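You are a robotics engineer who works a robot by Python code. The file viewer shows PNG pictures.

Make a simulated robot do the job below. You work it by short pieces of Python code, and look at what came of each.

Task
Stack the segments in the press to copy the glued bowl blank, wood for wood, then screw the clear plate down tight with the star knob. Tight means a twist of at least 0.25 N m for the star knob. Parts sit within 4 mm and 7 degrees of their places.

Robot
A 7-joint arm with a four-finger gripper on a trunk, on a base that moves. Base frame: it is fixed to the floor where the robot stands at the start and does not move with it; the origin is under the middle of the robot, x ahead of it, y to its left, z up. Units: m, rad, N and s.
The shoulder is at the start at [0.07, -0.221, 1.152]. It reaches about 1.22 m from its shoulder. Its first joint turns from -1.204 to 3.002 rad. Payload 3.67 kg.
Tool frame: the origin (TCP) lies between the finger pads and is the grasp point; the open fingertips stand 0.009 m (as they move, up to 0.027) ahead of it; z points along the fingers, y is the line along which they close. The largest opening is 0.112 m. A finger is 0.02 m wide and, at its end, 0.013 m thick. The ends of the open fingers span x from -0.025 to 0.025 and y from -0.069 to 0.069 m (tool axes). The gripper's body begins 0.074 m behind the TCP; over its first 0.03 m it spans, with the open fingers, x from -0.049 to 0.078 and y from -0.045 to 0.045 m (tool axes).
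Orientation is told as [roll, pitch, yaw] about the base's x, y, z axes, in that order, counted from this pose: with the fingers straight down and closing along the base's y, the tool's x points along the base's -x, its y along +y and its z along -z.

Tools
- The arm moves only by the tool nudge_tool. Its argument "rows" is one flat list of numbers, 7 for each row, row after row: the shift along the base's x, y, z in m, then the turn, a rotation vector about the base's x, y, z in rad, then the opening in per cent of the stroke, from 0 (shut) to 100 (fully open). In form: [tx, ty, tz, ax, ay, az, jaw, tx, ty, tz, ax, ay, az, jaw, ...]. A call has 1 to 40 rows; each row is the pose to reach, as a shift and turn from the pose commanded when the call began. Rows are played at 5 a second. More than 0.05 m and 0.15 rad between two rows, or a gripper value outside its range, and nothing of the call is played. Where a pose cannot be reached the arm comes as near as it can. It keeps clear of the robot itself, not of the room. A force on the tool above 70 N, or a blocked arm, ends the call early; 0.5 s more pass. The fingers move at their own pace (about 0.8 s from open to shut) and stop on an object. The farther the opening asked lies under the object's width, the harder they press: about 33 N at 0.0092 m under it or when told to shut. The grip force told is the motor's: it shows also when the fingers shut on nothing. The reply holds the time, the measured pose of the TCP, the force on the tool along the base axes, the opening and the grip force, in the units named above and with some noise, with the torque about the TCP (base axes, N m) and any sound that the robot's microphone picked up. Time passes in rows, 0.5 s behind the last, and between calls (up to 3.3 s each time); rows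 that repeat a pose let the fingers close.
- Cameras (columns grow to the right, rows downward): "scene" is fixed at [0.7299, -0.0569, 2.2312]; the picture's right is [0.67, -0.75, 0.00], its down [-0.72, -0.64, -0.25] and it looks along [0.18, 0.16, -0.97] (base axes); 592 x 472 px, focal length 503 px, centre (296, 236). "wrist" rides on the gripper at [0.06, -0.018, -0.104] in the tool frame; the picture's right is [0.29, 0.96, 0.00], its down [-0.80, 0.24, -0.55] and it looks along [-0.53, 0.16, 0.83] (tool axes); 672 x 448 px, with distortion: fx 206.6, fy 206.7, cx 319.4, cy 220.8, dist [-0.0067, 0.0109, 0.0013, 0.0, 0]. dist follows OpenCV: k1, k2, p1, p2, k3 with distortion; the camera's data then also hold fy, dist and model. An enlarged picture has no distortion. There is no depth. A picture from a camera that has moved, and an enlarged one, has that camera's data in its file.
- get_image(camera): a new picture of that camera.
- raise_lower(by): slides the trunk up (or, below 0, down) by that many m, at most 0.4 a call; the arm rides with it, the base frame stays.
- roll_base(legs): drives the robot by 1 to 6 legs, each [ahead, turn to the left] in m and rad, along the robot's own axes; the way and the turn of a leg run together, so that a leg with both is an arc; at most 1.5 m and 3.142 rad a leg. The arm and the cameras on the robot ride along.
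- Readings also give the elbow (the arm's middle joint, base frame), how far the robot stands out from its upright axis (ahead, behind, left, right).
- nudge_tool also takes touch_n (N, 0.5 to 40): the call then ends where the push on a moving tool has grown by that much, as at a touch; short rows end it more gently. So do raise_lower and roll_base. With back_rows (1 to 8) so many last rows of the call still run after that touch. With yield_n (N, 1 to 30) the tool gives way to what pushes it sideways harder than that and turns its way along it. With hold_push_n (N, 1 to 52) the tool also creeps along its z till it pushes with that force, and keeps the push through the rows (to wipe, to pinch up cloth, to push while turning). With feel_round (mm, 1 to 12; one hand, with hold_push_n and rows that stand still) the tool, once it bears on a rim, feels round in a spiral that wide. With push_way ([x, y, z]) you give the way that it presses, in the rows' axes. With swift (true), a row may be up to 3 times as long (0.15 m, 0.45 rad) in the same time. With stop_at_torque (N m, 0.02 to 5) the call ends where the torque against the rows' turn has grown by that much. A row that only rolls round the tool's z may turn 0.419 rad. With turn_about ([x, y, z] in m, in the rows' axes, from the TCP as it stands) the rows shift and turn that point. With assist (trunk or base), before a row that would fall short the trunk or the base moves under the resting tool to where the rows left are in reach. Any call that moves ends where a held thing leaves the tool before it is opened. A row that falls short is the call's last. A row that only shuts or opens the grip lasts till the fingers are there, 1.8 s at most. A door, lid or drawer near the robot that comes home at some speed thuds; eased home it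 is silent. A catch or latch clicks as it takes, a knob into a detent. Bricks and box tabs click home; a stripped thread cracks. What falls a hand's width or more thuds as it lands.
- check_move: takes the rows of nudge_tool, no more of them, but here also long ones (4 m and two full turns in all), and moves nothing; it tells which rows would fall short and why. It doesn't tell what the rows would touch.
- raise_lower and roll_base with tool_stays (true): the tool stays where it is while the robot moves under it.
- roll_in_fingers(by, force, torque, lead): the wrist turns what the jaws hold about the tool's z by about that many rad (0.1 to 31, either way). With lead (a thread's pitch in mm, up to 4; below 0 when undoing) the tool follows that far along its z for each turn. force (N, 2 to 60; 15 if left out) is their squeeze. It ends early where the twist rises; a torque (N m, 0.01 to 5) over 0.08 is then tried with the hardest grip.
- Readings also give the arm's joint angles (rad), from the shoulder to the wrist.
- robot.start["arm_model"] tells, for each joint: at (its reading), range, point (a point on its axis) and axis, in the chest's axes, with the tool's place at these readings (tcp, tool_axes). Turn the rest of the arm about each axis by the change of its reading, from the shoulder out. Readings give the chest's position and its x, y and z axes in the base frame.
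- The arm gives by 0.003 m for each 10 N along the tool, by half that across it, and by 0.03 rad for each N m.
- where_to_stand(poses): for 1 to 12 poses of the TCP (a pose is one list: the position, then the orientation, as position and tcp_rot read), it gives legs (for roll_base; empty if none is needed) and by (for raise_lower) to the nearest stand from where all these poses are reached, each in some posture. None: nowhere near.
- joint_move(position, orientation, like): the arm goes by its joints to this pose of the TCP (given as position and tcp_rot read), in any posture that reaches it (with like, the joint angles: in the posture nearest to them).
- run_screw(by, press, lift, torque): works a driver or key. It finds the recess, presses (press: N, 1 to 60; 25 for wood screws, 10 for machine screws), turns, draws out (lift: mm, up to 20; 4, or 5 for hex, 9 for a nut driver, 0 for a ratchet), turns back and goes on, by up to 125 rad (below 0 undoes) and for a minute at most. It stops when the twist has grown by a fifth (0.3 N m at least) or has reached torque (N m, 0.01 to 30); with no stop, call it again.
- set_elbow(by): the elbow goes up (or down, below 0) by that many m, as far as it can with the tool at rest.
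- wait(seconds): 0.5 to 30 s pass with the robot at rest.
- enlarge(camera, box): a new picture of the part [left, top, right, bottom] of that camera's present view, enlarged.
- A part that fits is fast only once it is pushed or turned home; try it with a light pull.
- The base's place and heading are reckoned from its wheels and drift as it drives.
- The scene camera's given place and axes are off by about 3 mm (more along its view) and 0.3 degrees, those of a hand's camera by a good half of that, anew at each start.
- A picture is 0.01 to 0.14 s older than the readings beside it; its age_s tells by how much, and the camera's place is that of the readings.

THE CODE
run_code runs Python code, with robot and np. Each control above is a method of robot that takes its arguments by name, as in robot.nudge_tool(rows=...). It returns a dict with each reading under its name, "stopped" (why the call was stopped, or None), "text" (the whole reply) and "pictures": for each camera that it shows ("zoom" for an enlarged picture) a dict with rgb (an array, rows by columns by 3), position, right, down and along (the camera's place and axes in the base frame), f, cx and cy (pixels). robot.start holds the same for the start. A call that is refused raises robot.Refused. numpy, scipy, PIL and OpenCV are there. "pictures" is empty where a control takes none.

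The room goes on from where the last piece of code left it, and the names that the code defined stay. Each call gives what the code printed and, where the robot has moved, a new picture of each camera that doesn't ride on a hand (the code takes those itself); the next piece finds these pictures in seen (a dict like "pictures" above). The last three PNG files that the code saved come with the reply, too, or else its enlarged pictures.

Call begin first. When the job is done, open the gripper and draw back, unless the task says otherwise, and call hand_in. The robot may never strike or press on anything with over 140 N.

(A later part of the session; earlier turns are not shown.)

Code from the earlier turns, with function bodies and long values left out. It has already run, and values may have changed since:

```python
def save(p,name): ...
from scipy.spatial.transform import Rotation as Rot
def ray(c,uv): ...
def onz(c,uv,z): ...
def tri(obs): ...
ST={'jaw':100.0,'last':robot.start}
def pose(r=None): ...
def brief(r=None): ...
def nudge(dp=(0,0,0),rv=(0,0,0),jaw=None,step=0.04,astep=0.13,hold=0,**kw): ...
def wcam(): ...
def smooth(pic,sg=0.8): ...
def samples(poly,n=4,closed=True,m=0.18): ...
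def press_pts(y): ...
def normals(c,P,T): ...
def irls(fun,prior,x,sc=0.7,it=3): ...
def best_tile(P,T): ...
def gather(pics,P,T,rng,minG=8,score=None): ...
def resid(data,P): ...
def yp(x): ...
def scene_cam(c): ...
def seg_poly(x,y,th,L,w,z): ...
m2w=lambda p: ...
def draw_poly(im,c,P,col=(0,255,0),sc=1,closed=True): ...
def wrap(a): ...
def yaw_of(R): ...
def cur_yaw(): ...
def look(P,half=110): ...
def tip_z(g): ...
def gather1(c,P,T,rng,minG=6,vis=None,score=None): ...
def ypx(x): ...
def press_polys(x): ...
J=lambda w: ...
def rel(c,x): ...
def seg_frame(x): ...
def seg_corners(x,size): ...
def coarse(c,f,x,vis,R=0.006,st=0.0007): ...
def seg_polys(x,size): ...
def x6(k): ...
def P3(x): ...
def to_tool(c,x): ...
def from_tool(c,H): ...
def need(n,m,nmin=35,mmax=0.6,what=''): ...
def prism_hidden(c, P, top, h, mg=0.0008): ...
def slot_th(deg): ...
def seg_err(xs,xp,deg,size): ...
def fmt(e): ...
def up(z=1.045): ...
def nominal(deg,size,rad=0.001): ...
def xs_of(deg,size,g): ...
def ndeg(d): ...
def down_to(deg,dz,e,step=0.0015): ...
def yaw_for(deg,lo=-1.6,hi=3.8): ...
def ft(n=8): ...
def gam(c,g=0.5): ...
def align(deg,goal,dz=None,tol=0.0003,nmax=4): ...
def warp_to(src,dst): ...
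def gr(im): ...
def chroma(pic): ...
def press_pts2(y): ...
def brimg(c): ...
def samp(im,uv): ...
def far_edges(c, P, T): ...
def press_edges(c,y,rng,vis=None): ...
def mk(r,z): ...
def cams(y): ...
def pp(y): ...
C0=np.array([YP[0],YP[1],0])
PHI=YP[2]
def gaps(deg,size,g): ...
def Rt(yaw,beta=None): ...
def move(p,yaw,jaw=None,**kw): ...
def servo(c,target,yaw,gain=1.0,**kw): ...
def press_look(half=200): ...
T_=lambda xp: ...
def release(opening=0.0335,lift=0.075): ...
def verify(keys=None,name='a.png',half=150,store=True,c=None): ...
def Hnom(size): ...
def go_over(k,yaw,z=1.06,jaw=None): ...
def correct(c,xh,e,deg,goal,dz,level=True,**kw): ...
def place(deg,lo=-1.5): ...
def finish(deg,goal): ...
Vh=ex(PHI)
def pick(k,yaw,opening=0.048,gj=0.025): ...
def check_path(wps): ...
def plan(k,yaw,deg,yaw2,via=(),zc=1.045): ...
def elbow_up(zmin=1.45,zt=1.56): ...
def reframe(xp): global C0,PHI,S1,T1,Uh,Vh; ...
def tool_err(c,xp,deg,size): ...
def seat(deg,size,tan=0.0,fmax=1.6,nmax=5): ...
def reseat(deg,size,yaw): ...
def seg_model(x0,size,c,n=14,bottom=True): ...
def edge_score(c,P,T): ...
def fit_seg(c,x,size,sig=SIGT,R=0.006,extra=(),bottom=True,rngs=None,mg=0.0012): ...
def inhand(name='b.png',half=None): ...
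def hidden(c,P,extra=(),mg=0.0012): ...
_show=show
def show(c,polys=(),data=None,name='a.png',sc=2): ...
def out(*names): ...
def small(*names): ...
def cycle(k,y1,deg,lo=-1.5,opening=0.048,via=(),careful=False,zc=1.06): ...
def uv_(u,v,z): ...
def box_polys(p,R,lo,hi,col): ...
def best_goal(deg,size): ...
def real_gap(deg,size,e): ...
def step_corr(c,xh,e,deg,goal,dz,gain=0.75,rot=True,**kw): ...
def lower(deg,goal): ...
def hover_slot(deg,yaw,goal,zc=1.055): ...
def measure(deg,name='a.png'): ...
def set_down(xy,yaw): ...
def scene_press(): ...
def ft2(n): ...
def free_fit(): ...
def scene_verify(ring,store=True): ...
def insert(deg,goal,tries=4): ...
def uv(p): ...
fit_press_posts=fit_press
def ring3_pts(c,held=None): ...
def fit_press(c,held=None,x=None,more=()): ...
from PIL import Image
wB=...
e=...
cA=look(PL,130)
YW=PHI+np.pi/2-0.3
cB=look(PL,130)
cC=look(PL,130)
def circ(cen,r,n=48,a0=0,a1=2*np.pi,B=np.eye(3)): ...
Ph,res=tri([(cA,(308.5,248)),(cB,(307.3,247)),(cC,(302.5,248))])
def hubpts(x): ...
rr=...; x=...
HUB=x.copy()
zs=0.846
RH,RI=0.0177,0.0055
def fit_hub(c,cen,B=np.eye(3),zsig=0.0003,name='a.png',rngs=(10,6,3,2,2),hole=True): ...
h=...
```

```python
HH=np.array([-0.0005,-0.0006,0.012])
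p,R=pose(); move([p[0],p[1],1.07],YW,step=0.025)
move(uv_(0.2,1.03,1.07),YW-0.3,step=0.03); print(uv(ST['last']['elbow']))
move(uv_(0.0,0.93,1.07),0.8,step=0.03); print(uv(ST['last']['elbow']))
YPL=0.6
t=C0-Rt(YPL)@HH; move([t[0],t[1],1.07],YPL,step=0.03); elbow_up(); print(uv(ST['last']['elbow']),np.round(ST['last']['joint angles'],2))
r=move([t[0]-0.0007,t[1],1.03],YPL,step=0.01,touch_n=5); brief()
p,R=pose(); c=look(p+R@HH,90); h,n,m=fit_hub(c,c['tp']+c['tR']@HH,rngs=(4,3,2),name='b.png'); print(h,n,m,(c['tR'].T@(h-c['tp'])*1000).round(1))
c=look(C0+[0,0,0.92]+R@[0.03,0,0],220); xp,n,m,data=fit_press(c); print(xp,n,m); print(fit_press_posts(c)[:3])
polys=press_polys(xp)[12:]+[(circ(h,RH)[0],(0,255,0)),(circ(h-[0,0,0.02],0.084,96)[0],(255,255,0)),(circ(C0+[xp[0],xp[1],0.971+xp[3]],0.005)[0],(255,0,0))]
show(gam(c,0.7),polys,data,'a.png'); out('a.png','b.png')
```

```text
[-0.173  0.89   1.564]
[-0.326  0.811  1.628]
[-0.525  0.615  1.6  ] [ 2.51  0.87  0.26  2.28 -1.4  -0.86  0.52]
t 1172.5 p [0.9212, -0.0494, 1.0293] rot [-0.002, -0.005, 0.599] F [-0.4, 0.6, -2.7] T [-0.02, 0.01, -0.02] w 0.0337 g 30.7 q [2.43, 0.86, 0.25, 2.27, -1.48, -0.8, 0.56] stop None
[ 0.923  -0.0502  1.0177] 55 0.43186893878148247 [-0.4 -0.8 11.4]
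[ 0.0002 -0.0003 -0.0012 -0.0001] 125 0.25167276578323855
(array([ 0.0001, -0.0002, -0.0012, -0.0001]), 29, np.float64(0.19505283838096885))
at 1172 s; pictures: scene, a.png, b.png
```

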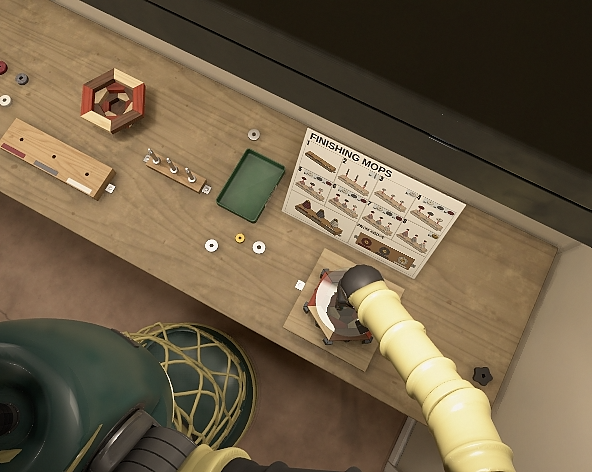

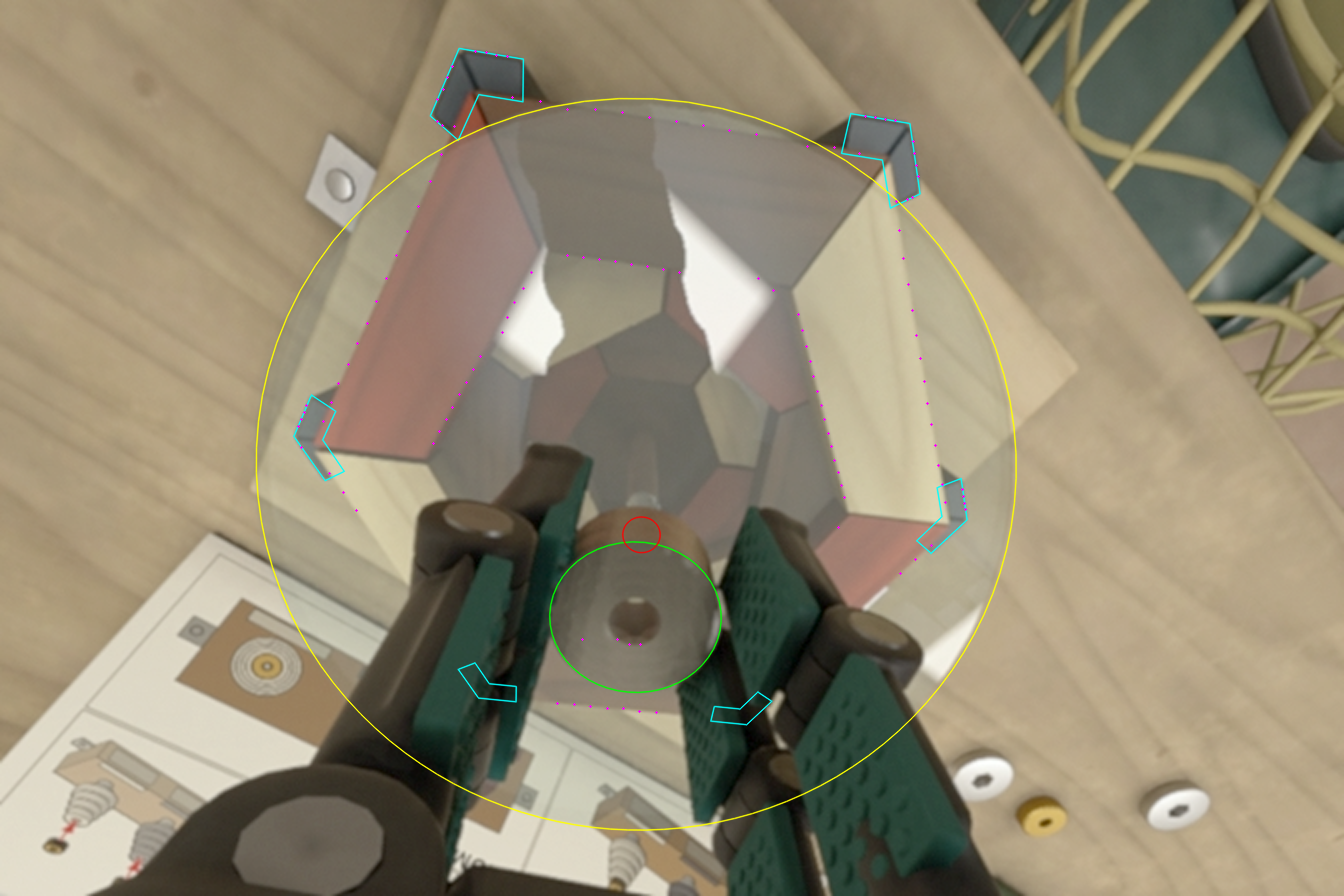

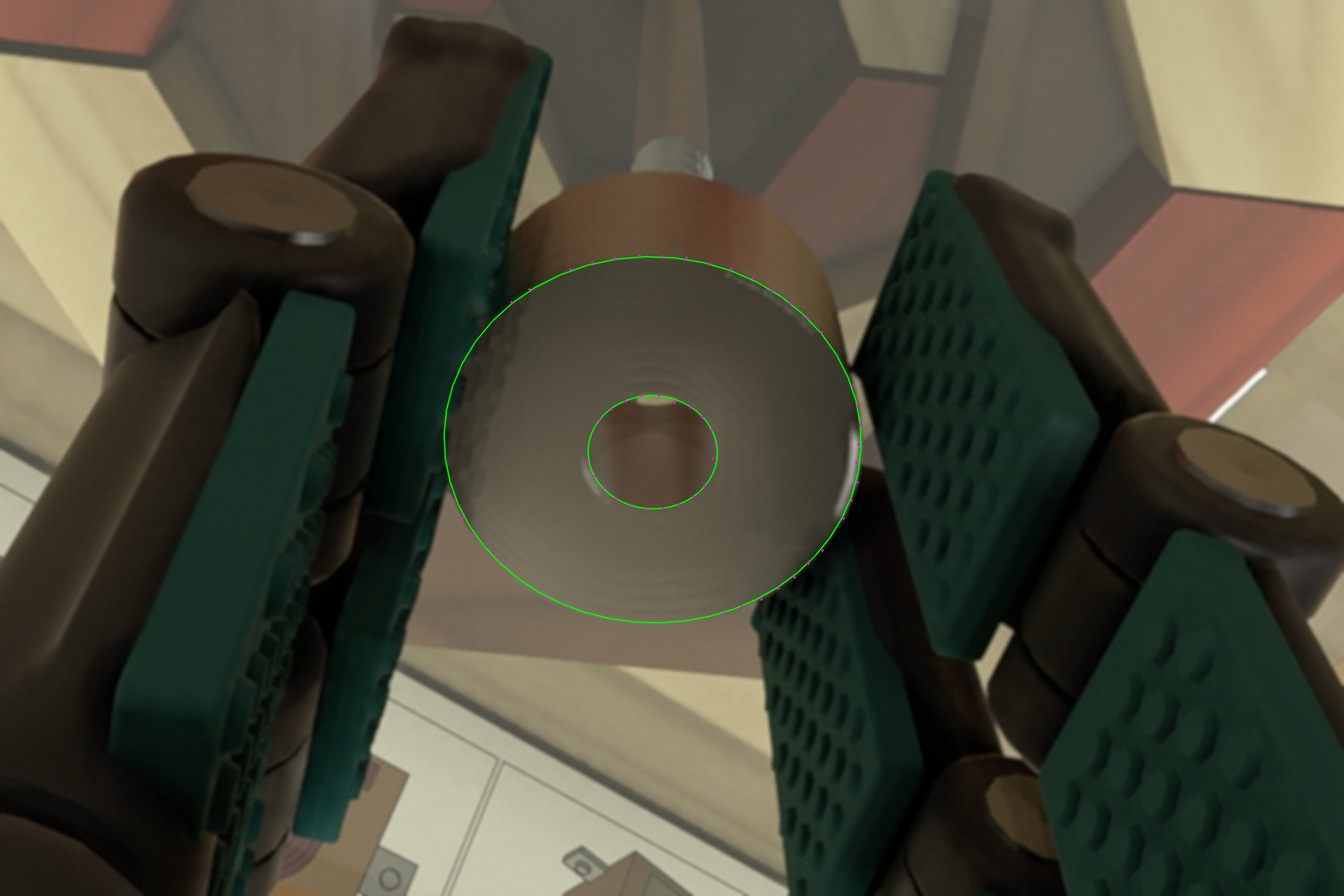

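```python
HB=np.array([-0.0005,-0.0006,0.040])
def pl_meas():
    p,R=pose(); c=look(C0+[0,0,0.92]+R@[0.03,0,0],220); xp,n,m,data=fit_press(c)
    b=c['tp']+c['tR']@HB; rod=C0+[xp[0],xp[1],0.971+xp[3]]; e=b-rod
    show(gam(c,0.7),press_polys(xp)[12:]+[(circ(b+[0,0,0.028],RH)[0],(0,255,0)),(circ(b+[0,0,0.008],0.084,96)[0],(255,255,0)),(circ(rod,0.005)[0],(255,0,0))],data,'a.png')
    need(n,m,50,0.6,'press'); print('  e',(e*1000).round(1),n,end=''); return c,e
try:
    c,e=pl_meas()
    r=nudge(np.r_[-e[:2]*0.8,0.008-e[2]],Rot.from_matrix(Rt(YPL)@c['tR'].T).as_rotvec(),step=0.004,hold=3,touch_n=4); c,e=pl_meas(); print(r.get('mean force'))
    while e[2]>0.0028:
        r=nudge(np.r_[-e[:2]*0.7,max(-0.0025,0.002-e[2])],hold=2); c,e=pl_meas(); print(r.get('mean force'))
    for i in range(3):
        if np.linalg.norm(e[:2])<0.0004: break
        r=nudge(np.r_[-e[:2]*0.5,-0.0002],hold=2); c,e=pl_meas(); print(r.get('mean force'))
    for i in range(6):
        r=nudge(np.r_[-e[:2]*0.4,-0.0016],step=0.0008,hold=2,touch_n=4); c,e=pl_meas(); print(r['stopped'],r.get('mean force'),r['torque'])
        if r['stopped'] or r['mean force'][2]>0.5 or e[2]<-0.005: break
finally: out('a.png')
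```

```text
e [ 1.2  0.2 18.1] 123  e [0.2 0.2 8.6] 121[-0.15, 0.06, -2.71]
  e [0.1 0.  5.7] 121[0.18, -0.05, -2.17]
  e [ 0.4 -0.3  3.5] 118[0.28, 0.19, -2.95]
  e [0.  0.1 1.3] 120[0.08, 0.22, -2.7]
  e [-0.5  0.3  0.2] 121Traceback (most recent call last):
  File "code118", line 16, in <module>
    r=nudge(np.r_[-e[:2]*0.4,-0.0016],step=0.0008,hold=2,touch_n=4); c,e=pl_meas(); print(r['stopped'],r.get('mean force'),r['torque'])
                                                                                                                           ~^^^^^^^^^^
KeyError: 'torque'
at 1177 s; pictures: scene, a.png
```

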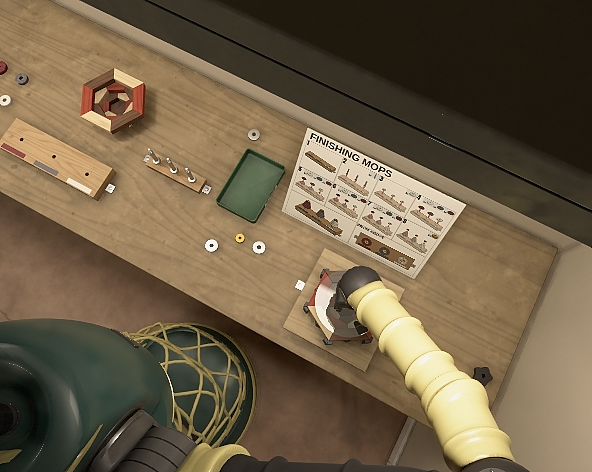

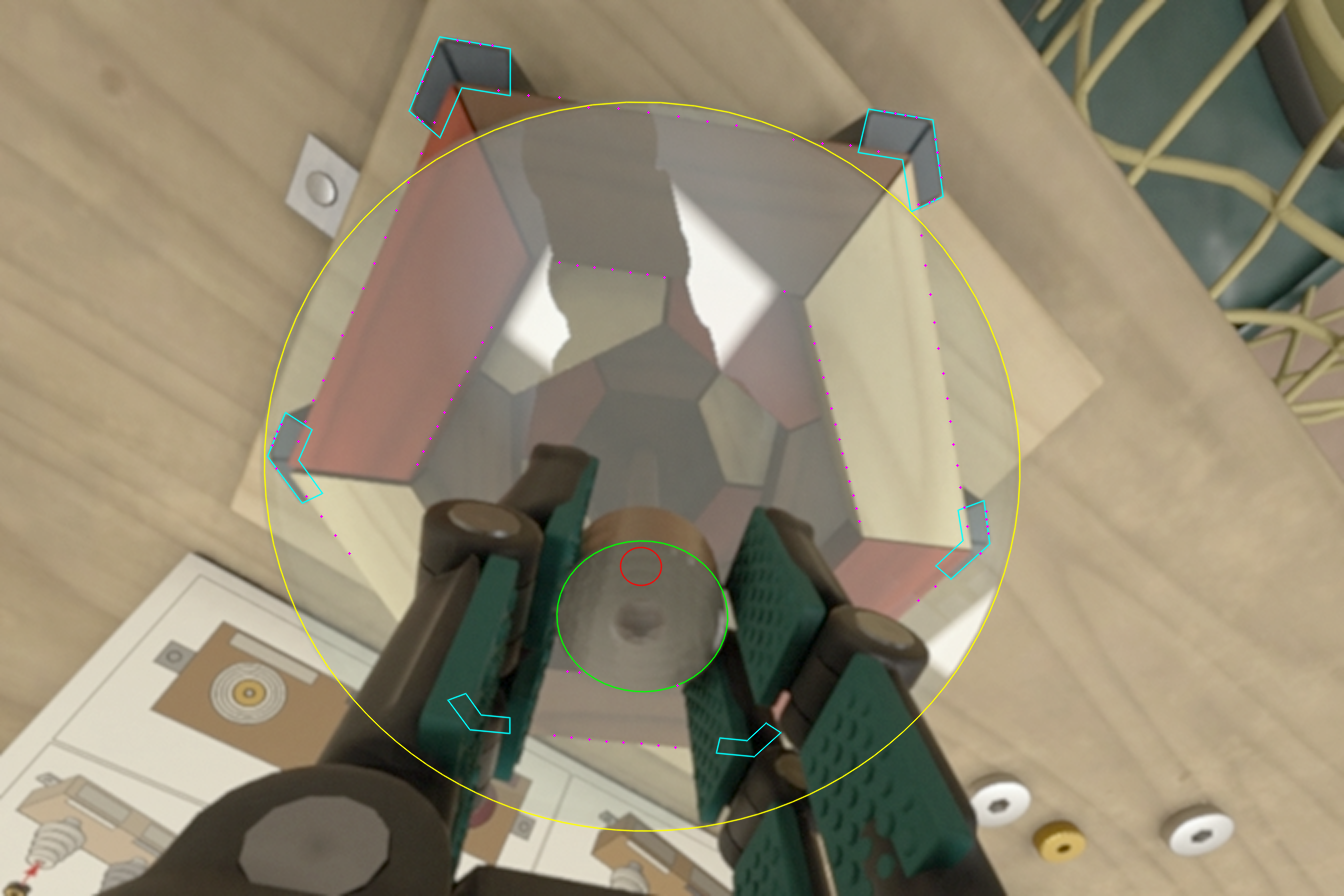

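```python
print(r['stopped'],r.get('mean force'),[k for k in r if k not in('pictures','text')])
try:
    for i in range(6):
        r=nudge(np.r_[-e[:2]*0.4,-0.0016],step=0.0008,hold=2,touch_n=4); c,e=pl_meas(); print(r['stopped'],r.get('mean force'),r['force'])
        if r['stopped'] or r['mean force'][2]>0.5 or e[2]<-0.006: break
finally: small('a.png')
```

```text
None [0.0, -0.13, -2.85] ['stopped', 't', 'position', 'tcp_rot', 'force', 'mean force', 'ft_torque', 'gripper_width', 'grip_force', 'joint angles', 'elbow', "joints allow a turn about the tool's z of", 'trunk travel left (down, up)', 'robot x, y, heading', 'stands out', 'chest position', 'chest axes']
  e [ 0.3  0.5 -1.4] 123None [-0.05, -0.01, -2.44] [-1.0, -0.7, -1.9]
  e [ 0.   0.6 -2.6] 123None [-0.22, 0.14, -2.64] [0.6, -0.8, -2.5]
  e [-0.5 -0.  -4.8] 128None [-0.19, 0.44, -2.75] [0.5, 0.3, -1.8]
  e [-0.2 -0.5 -6.1] 127None [-0.41, 0.69, -2.74] [0.2, 0.4, -1.9]
at 1182 s; pictures: scene, m.png
```

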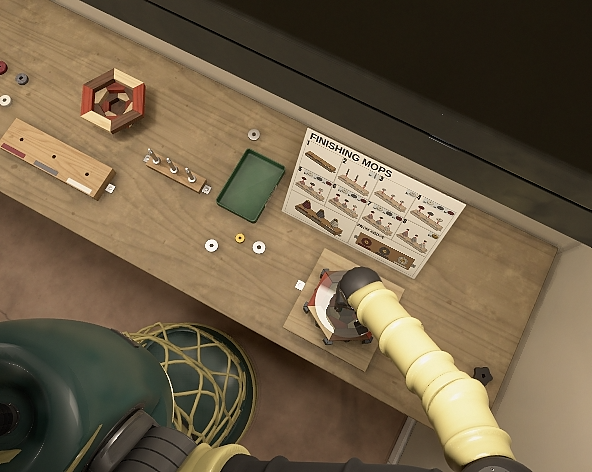

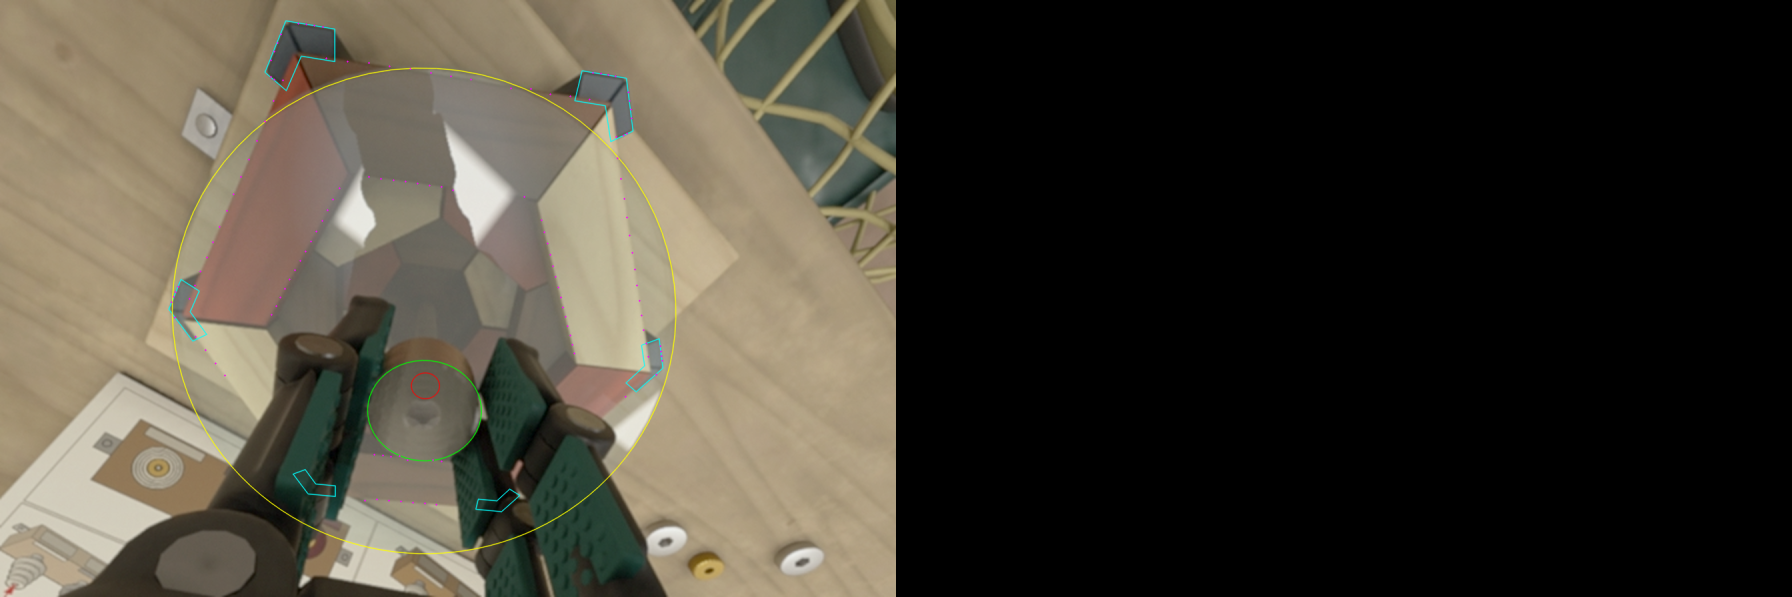

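```python
try:
    for i in range(10):
        r=nudge(np.r_[-e[:2]*0.4,max(-0.006,-0.038-e[2])],step=0.0015,hold=2,touch_n=5); c,e=pl_meas(); print(r['stopped'],r.get('mean force'),r['force'])
        if r['stopped'] or r['mean force'][2]>0.5 or e[2]<-0.037: break
    if not r['stopped'] and e[2]<-0.037:
        r=nudge([0,0,-0.007],step=0.0007,hold=2,touch_n=3.5); c,e=pl_meas(); print(r['stopped']); brief()
finally: out('a.png')
```

```text
e [  0.1  -0.2 -12.4] 130None [-0.47, 0.02, -2.44] [-0.3, 0.1, -2.6]
  e [  0.1  -0.  -18.6] 131None [0.5, 0.12, -2.88] [0.3, 0.2, -2.7]
  e [  0.    0.6 -24.4] 125None [-0.03, -0.07, -2.61] [0.0, 0.2, -2.1]
  e [ -0.2  -0.2 -30.1] 126None [-0.09, -0.51, -2.33] [-0.3, 0.1, -2.2]
  e [  0.4  -0.2 -36.1] 127None [-1.6, 1.43, -2.19] [-2.1, 1.2, -2.5]
  e [  0.1   0.1 -37.9] 126None [0.57, 0.02, -2.16] [0.7, 0.2, -1.9]
  e [ -0.5   0.  -40.2] 128stopped in row 6: the force on the tool changed by as much as was asked; the commanded pose now lies on the row's line, as far along as the tool got
t 1193.3 p [0.9193, -0.0489, 0.9714] rot [0.001, 0.001, 0.598] F [-0.2, -0.1, -1.5] T [0.04, 0.01, -0.02] w 0.0337 g 30.9 q [2.3, 0.83, 0.25, 2.24, -1.6, -0.72, 0.65] stop stopped in row 6: the force on the tool changed by as much as was asked; the commanded pose now lies on the row's line, as far along as the tool got
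at 1193 s; pictures: scene, a.png
```

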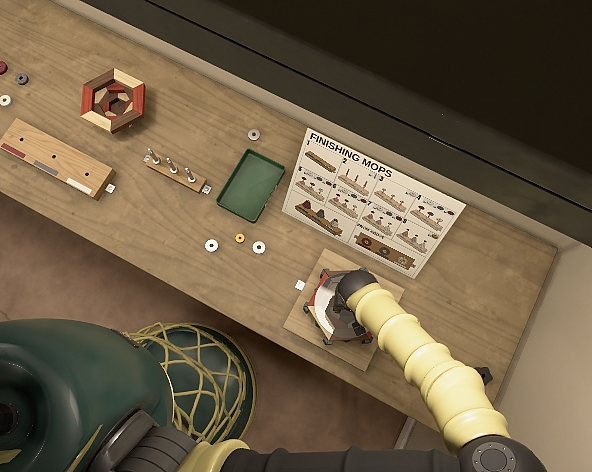

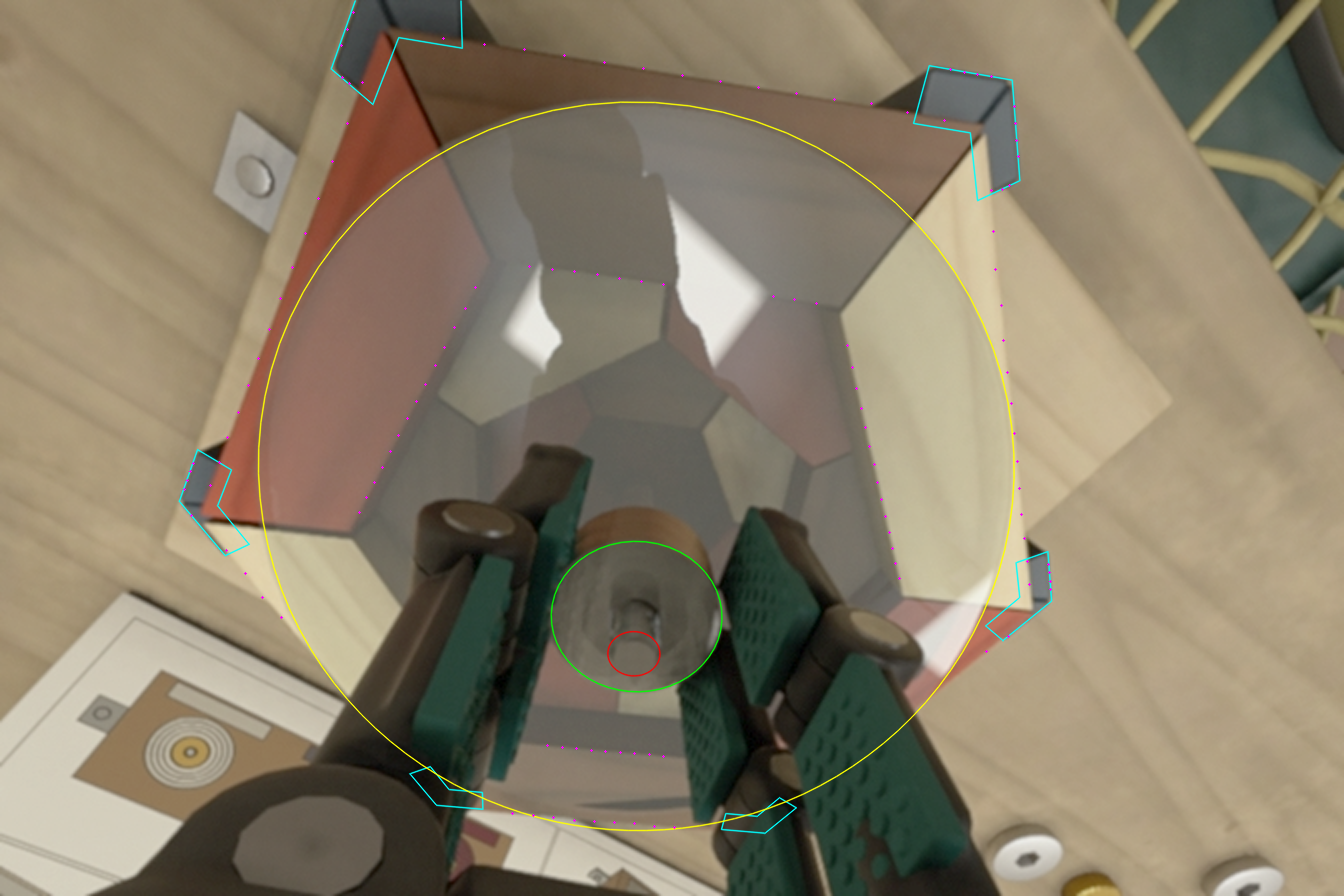

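```python
r=nudge([0,0,-0.0006],hold=4); print(r['mean force'])
r=nudge(jaw=J(0.04),hold=2); r=nudge(jaw=J(0.052),hold=2); brief()
r=nudge([0,0,0.02],step=0.004); r=nudge([0,0,0.02],step=0.01,hold=3)
c=look(C0+[0,0,0.958],70); h,n,m=fit_hub(c,C0+[0,0,0.958],hole=False,name='b.png'); print(h,n,m)
c2=look(C0+[0,0,0.92],220); xp,n,m,data=fit_press(c2); print(xp,n,m)
_show(gam(c,0.7),[(circ(h,RH)[0],(0,255,0)),(circ(C0+[xp[0],xp[1],0.971+xp[3]],0.005)[0],(255,0,0))],name='b.png')
```

```text
[-0.36, -0.23, -1.71]
t 1196.5 p [0.9204, -0.0502, 0.9705] rot [0.002, 0.005, 0.597] F [0.0, -1.1, 0.3] T [-0.03, 0.0, 0.01] w 0.0522 g 0.1 q [2.3, 0.83, 0.25, 2.23, -1.59, -0.72, 0.64] stop None
[ 0.9222 -0.0498  0.9579] 59 0.7619262629246716
[-0.0009 -0.     -0.0014 -0.0004] 123 0.24860750866168152
at 1199 s; pictures: scene, b.png
```

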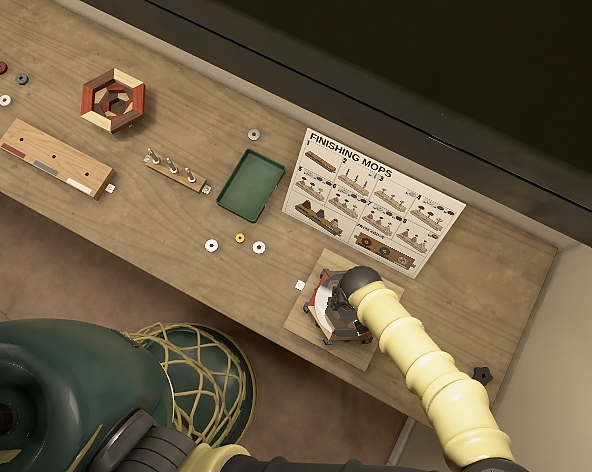

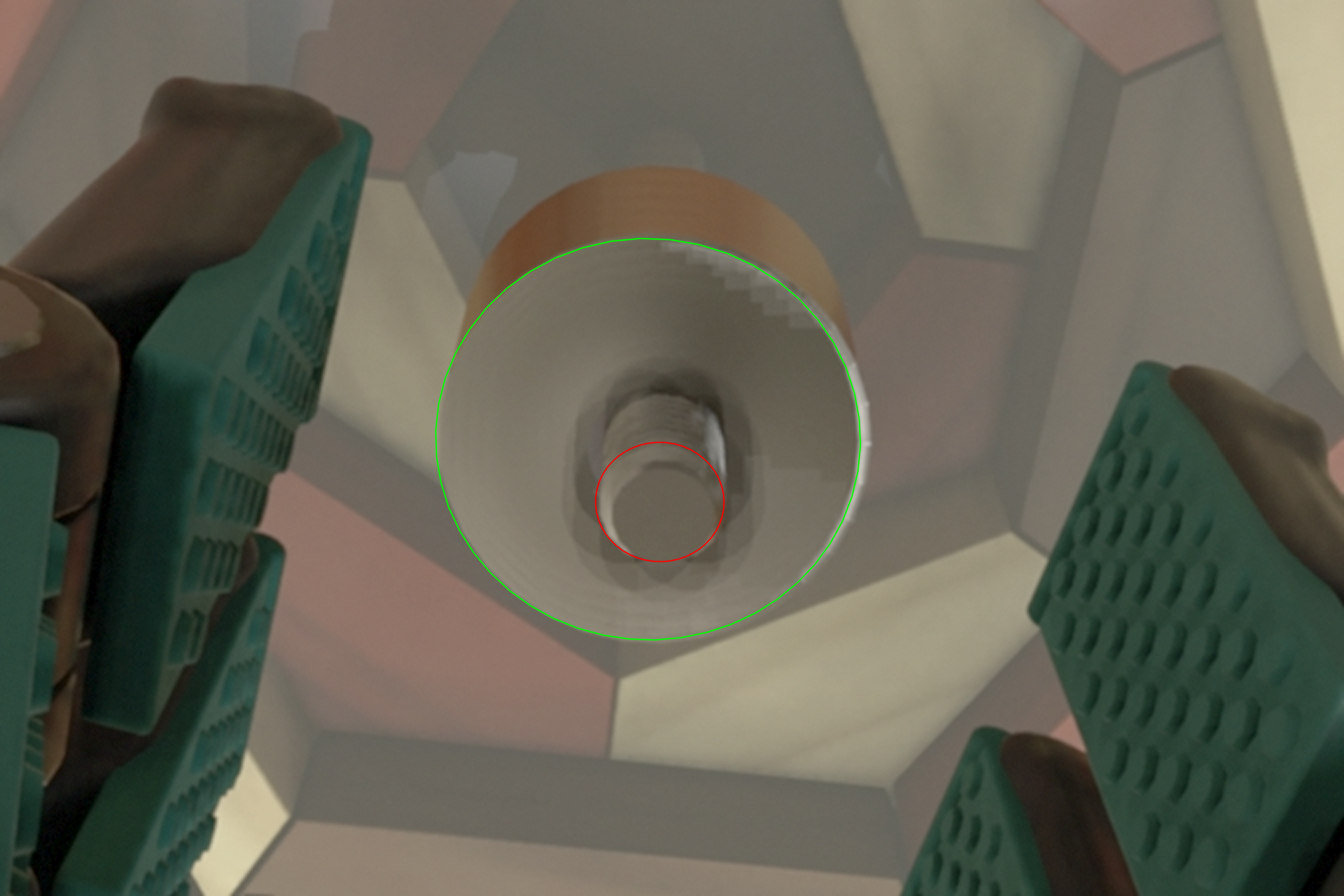

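```python
KN=np.array([1.033,-0.433,0.86]); YK=PHI-np.pi/2
up(1.06); move(uv_(-0.52,0.897,1.06),YK,jaw=J(0.085)); print(uv(ST['last']['elbow']),np.round(ST['last']['joint angles'],2))
r=move(uv_(-0.54,0.897,0.93),YK,touch_n=10,step=0.02); print(uv(ST['last']['elbow']))
kA=look(KN,70); wA=wcam()
r=move(uv_(-0.61,0.897,0.93),YK,touch_n=10,step=0.02); print(uv(ST['last']['elbow']))
kB=look(KN,70); kW=look(KN,200)
Image.fromarray(np.hstack([gam(kA,0.5)['rgb'],gam(kB,0.5)['rgb']])).save('a.png'); _show(kW,name='b.png')
```

```text
[-0.555  0.536  1.596] [ 2.72  0.96 -0.17  1.94 -1.15 -0.82  1.76]
[-0.571  0.596  1.523]
[-0.591  0.564  1.499]
at 1213 s; pictures: scene, a.png, b.png
```

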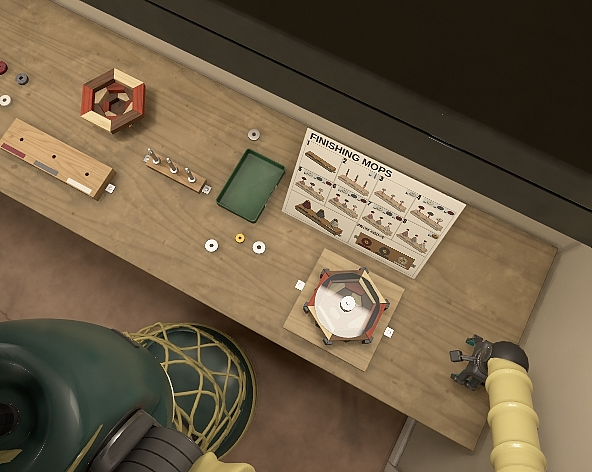

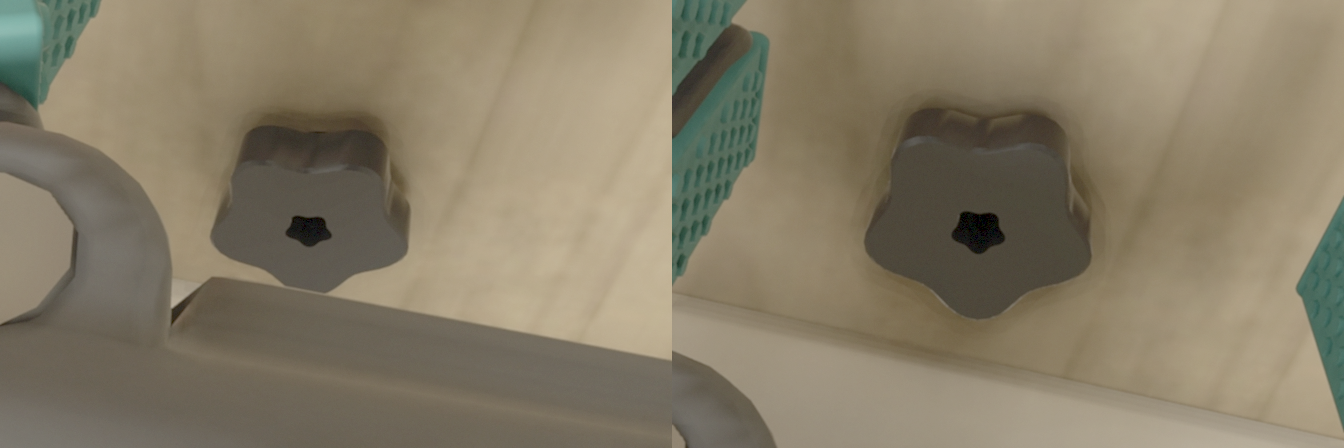

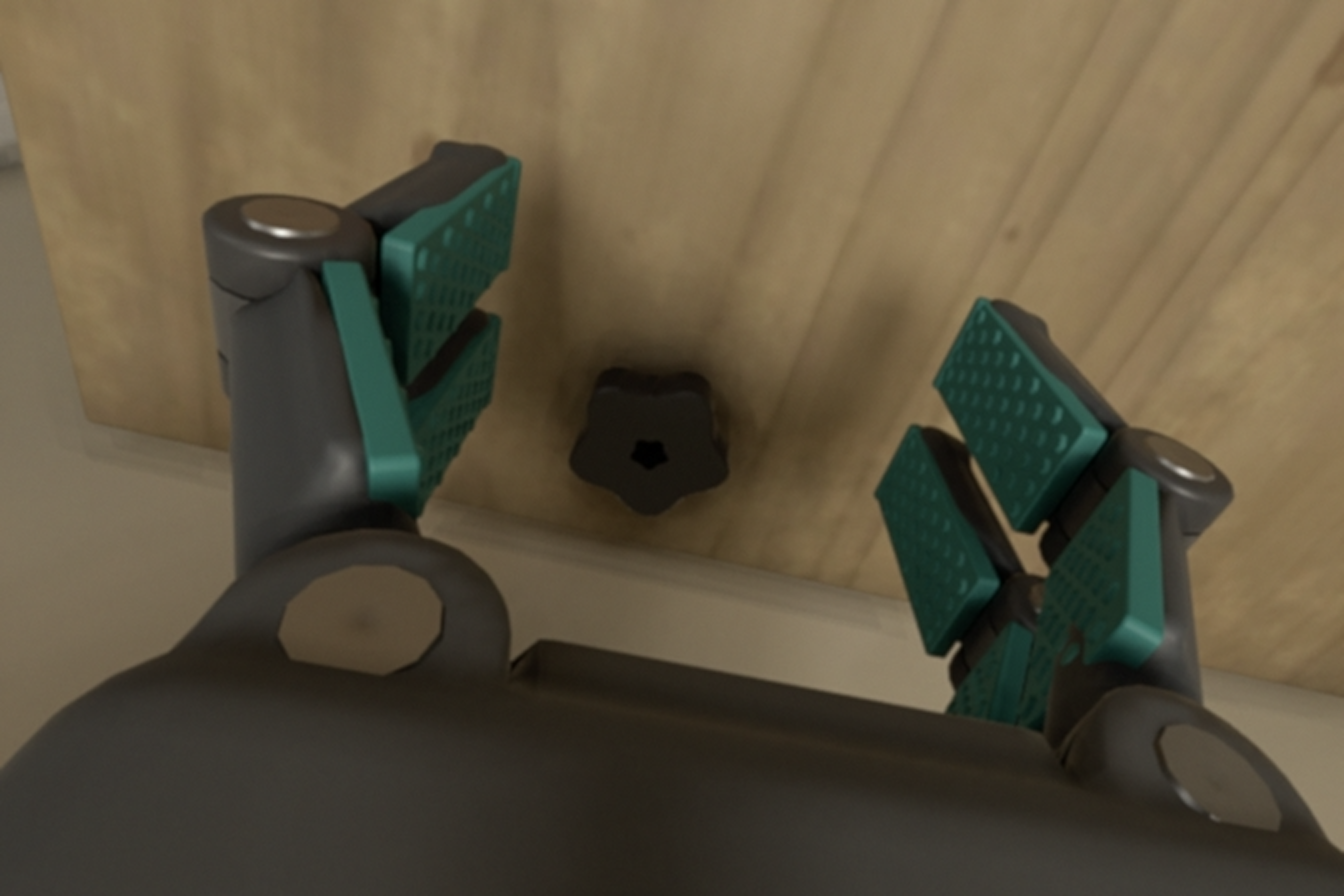

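```python
Pk,res=tri([(kA,(308.5,230.5)),(kB,(978.5-672,231))]); print(Pk,res,uv(Pk))
print('bench edge',[uv(q) for q in onz(kW,[(45,210),(300,268),(440,297),(650,343)],0.84)])
# wall corner from the tilted wrist view and the scene camera
sc_=scene_cam(seen['scene'])
def hl(c,px):
    d=ray(c,px)[0]; return np.array(c['position'])[:2],d[:2]/np.linalg.norm(d[:2])
for pw in [(445,281),(550,268),(665,252.5)]:
    for ps in [(565,249),(578,243)]:
        (o1,d1),(o2,d2)=hl(wB,pw),hl(sc_,ps); t=np.linalg.solve(np.c_[d1,-d2],o2-o1); print(uv(np.r_[o1+d1*t[0],0]),end=' ')
    o=np.array(wB['position']); d=ray(wB,pw)[0]; print('on v=1.33',uv(o+d*((1.33-o@Vh)/(d@Vh))))
tips=onz(kB,[(978-672,319),(865-672,243),(1091-672,250),(900-672,148),(1062-672,154)],Pk[2])-Pk
print(np.linalg.norm(tips[:,:2],axis=1),np.degrees(np.arctan2(tips[:,1],tips[:,0])))
val=onz(kB,[(930-672,283),(1025-672,287),(890-672,197),(1068-672,202),(982-672,148)],Pk[2])-Pk; print(np.linalg.norm(val[:,:2],axis=1))
hol=onz(kB,[(978-672,254),(952-672,236),(1005-672,237)],Pk[2])-Pk; print(np.linalg.norm(hol[:,:2],axis=1))
r=robot.enlarge(camera='scene',box=[472,212,592,332]); save(r['pictures']['zoom'],'s.png')
```

```text
[ 1.0307 -0.4371  0.8603] [array([0.7, 0.2]), array([-0.8, -0.2])] [-0.674  0.894  0.86 ]
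bench edge [array([-0.729,  0.715,  0.84 ]), array([-0.731,  0.887,  0.84 ]), array([-0.729,  0.999,  0.84 ]), array([-0.729,  1.202,  0.84 ])]
[-0.744  1.321  0.   ] [-0.74   1.319  0.   ] on v=1.33 [-0.756  1.33   1.668]
[-0.724  1.297  0.   ] [-0.721  1.295  0.   ] on v=1.33 [-0.772  1.33   2.046]
[-0.731  1.305  0.   ] [-0.728  1.303  0.   ] on v=1.33 [-0.766  1.33   2.43 ]
[0.0251 0.0251 0.0251 0.0255 0.0269] [ -62.6116 -141.6795   18.8683  155.8338   77.0898]
[0.0185 0.0184 0.0201 0.0211 0.021 ]
[0.0063 0.0058 0.0061]
at 1213 s; pictures: s.png
```

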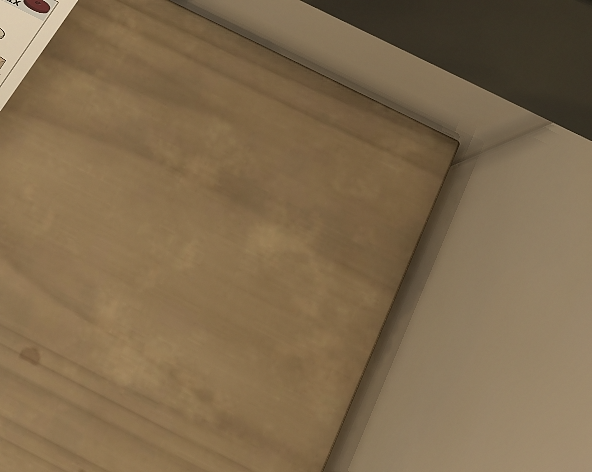

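```python
def star(cen,th0,sh,n=100,B=np.eye(3),k=1.0):
    a=np.linspace(0,2*np.pi,n,endpoint=False); r=k*(sh[0]+sh[1]*np.cos(5*a)+sh[2]*np.cos(10*a)); dr=k*(-5*sh[1]*np.sin(5*a)-10*sh[2]*np.sin(10*a))
    t=a+th0; e=np.c_[np.cos(t),np.sin(t),0*t]; f=np.c_[-np.sin(t),np.cos(t),0*t]
    T=dr[:,None]*e+r[:,None]*f; T/=np.linalg.norm(T,axis=1,keepdims=True)
    return np.array(cen)+(r[:,None]*e)@B.T,T@B.T
def prep(c,g=0.5):
    d=gam(c,g); d['sm']=smooth(d); return d
def knob_pts(x):
    P,T=star(x[:3],x[3],x[4:7]); Q,U=star(x[:3],x[3],x[4:7],40,k=x[7]); return np.vstack([P,Q]),np.vstack([T,U])
def faces_away(c,P,T):
    N=np.c_[T[:,1],-T[:,0],0*T[:,0]]; return ((c['position']-P)*N).sum(1)/np.linalg.norm(c['position']-P,axis=1)<-0.02
x=np.r_[Pk,np.radians(9.5),0.0228,0.003,0.0,0.24]; cs=[prep(kA),prep(kB)]
for rng in(8,6,4,3,2):
    P,T=knob_pts(x); data=[]
    for c in cs:
        v=faces_away(c,P,T); v[100:]=True; data+=gather1(c,P,T,rng,6,v&~hidden(c,P))
    x,rr=irls(lambda x:resid(data,knob_pts(x)[0]),lambda x:0*x,x)
print(x,np.degrees(x[3]),len(rr),np.median(np.abs(rr))); KX=x.copy()
P,T=knob_pts(x)
ims=[_show(c,[(P[:100],(0,255,0)),(P[100:],(0,255,0)),(P[:100]-[0,0,0.02],(0,160,255))],[d],None)[100:800,300:1000] for c,d in zip(cs,data)]
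Image.fromarray(np.hstack(ims)).save('a.png'); print([tip_z(g) for g in(0.03,0.045,0.05,0.06,0.07)])
```

```text
[ 1.0309 -0.4376  0.8599  0.1504  0.0222  0.0027  0.0001  0.2403] 8.619400675249455 107 0.24895718385851745
[np.float64(0.026497787567302145), np.float64(0.02593076076722004), np.float64(0.02551576352712804), np.float64(0.024332310828824505), np.float64(0.022649786324352737)]
at 1213 s; pictures: a.png
```

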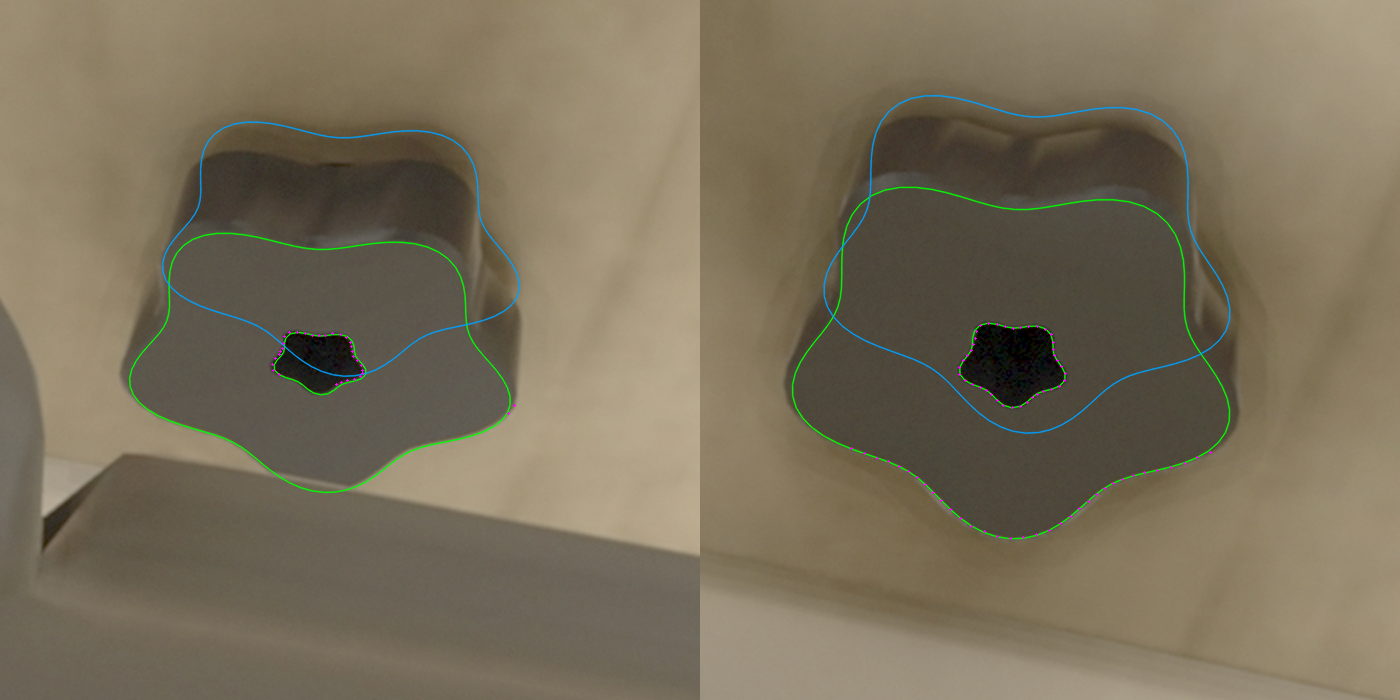

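```python
def fit_knob(c,x0,zsig=0.0003,rngs=(10,6,3,2,2),name='a.png',B=np.eye(3)):
    c=prep(c); sc=max(1,c['f']/900); x0=np.array(x0[:4],float); x=x0.copy()
    def pts(x):
        P,T=star(x[:3],x[3],KX[4:7],B=B); Q,U=star(x[:3],x[3],KX[4:7],40,B=B,k=KX[7]); return np.vstack([P,Q]),np.vstack([T,U])
    for rng in rngs:
        P,T=pts(x); v=faces_away(c,P,T); v[100:]=True
        if rng>5: v[:100]=False
        data=gather1(c,P,T,rng*sc,5,v&~hidden(c,P,(),0.0005))
        x,rr=irls(lambda x:resid(data,pts(x)[0])/sc,lambda x:(x-x0)/np.array([.01,.01,zsig,0.05]),x)
    P,T=pts(x); show(c,[(P[:100],(0,255,0)),(P[100:],(0,255,0))],data,name)
    return x,len(rr),np.median(np.abs(rr))
AX=np.array([-0.0004,-0.0006,0.011])
try:
    kx=KX[:4].copy(); YK=kx[3]-np.radians(72); tg=lambda kx:kx[:3]-Rt(kx[3]-np.radians(72))@AX
    r=move(tg(kx)+[0,0,0.055],YK,jaw=J(0.074),step=0.008,touch_n=6); print(r['stopped'],r['force'],uv(r['elbow'])); assert not r['stopped']
    c=look(kx[:3],70); kx,n,m=fit_knob(c,kx); print(kx,n,m,((c['tp']-tg(kx))*1000).round(1)); assert n>35 and m<0.8
    r=servo(c,tg(kx)+[0,0,0.02],kx[3]-np.radians(72),step=0.008,touch_n=6); assert not r['stopped']
    c=look(kx[:3],80); kx,n,m=fit_knob(c,kx); print(kx,n,m,((c['tp']-tg(kx))*1000).round(1)); assert n>35 and m<0.8
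    r=servo(c,tg(kx),kx[3]-np.radians(72),gain=0.8,step=0.004,touch_n=6); assert not r['stopped']
    c=look(kx[:3],90); kx,n,m=fit_knob(c,kx); print(kx,n,m,(c['tR'].T@(kx[:3]-c['tp'])*1000).round(1),np.degrees(kx[3]-cur_yaw())); brief(); print(uv(ST['last']['elbow']))
finally: out('a.png')
```

```text
None [-0.2, 0.0, 0.2] [-0.604  0.541  1.472]
[ 1.0307 -0.4364  0.8601  0.1674] 36 0.9108234538796591 [ 1.  -1.  56.4]
Traceback (most recent call last):
  File "code125", line 16, in <module>
    c=look(kx[:3],70); kx,n,m=fit_knob(c,kx); print(kx,n,m,((c['tp']-tg(kx))*1000).round(1)); assert n>35 and m<0.8
                                                                                                     ^^^^^^^^^^^^^^
AssertionError
at 1217 s; pictures: scene, a.png
```

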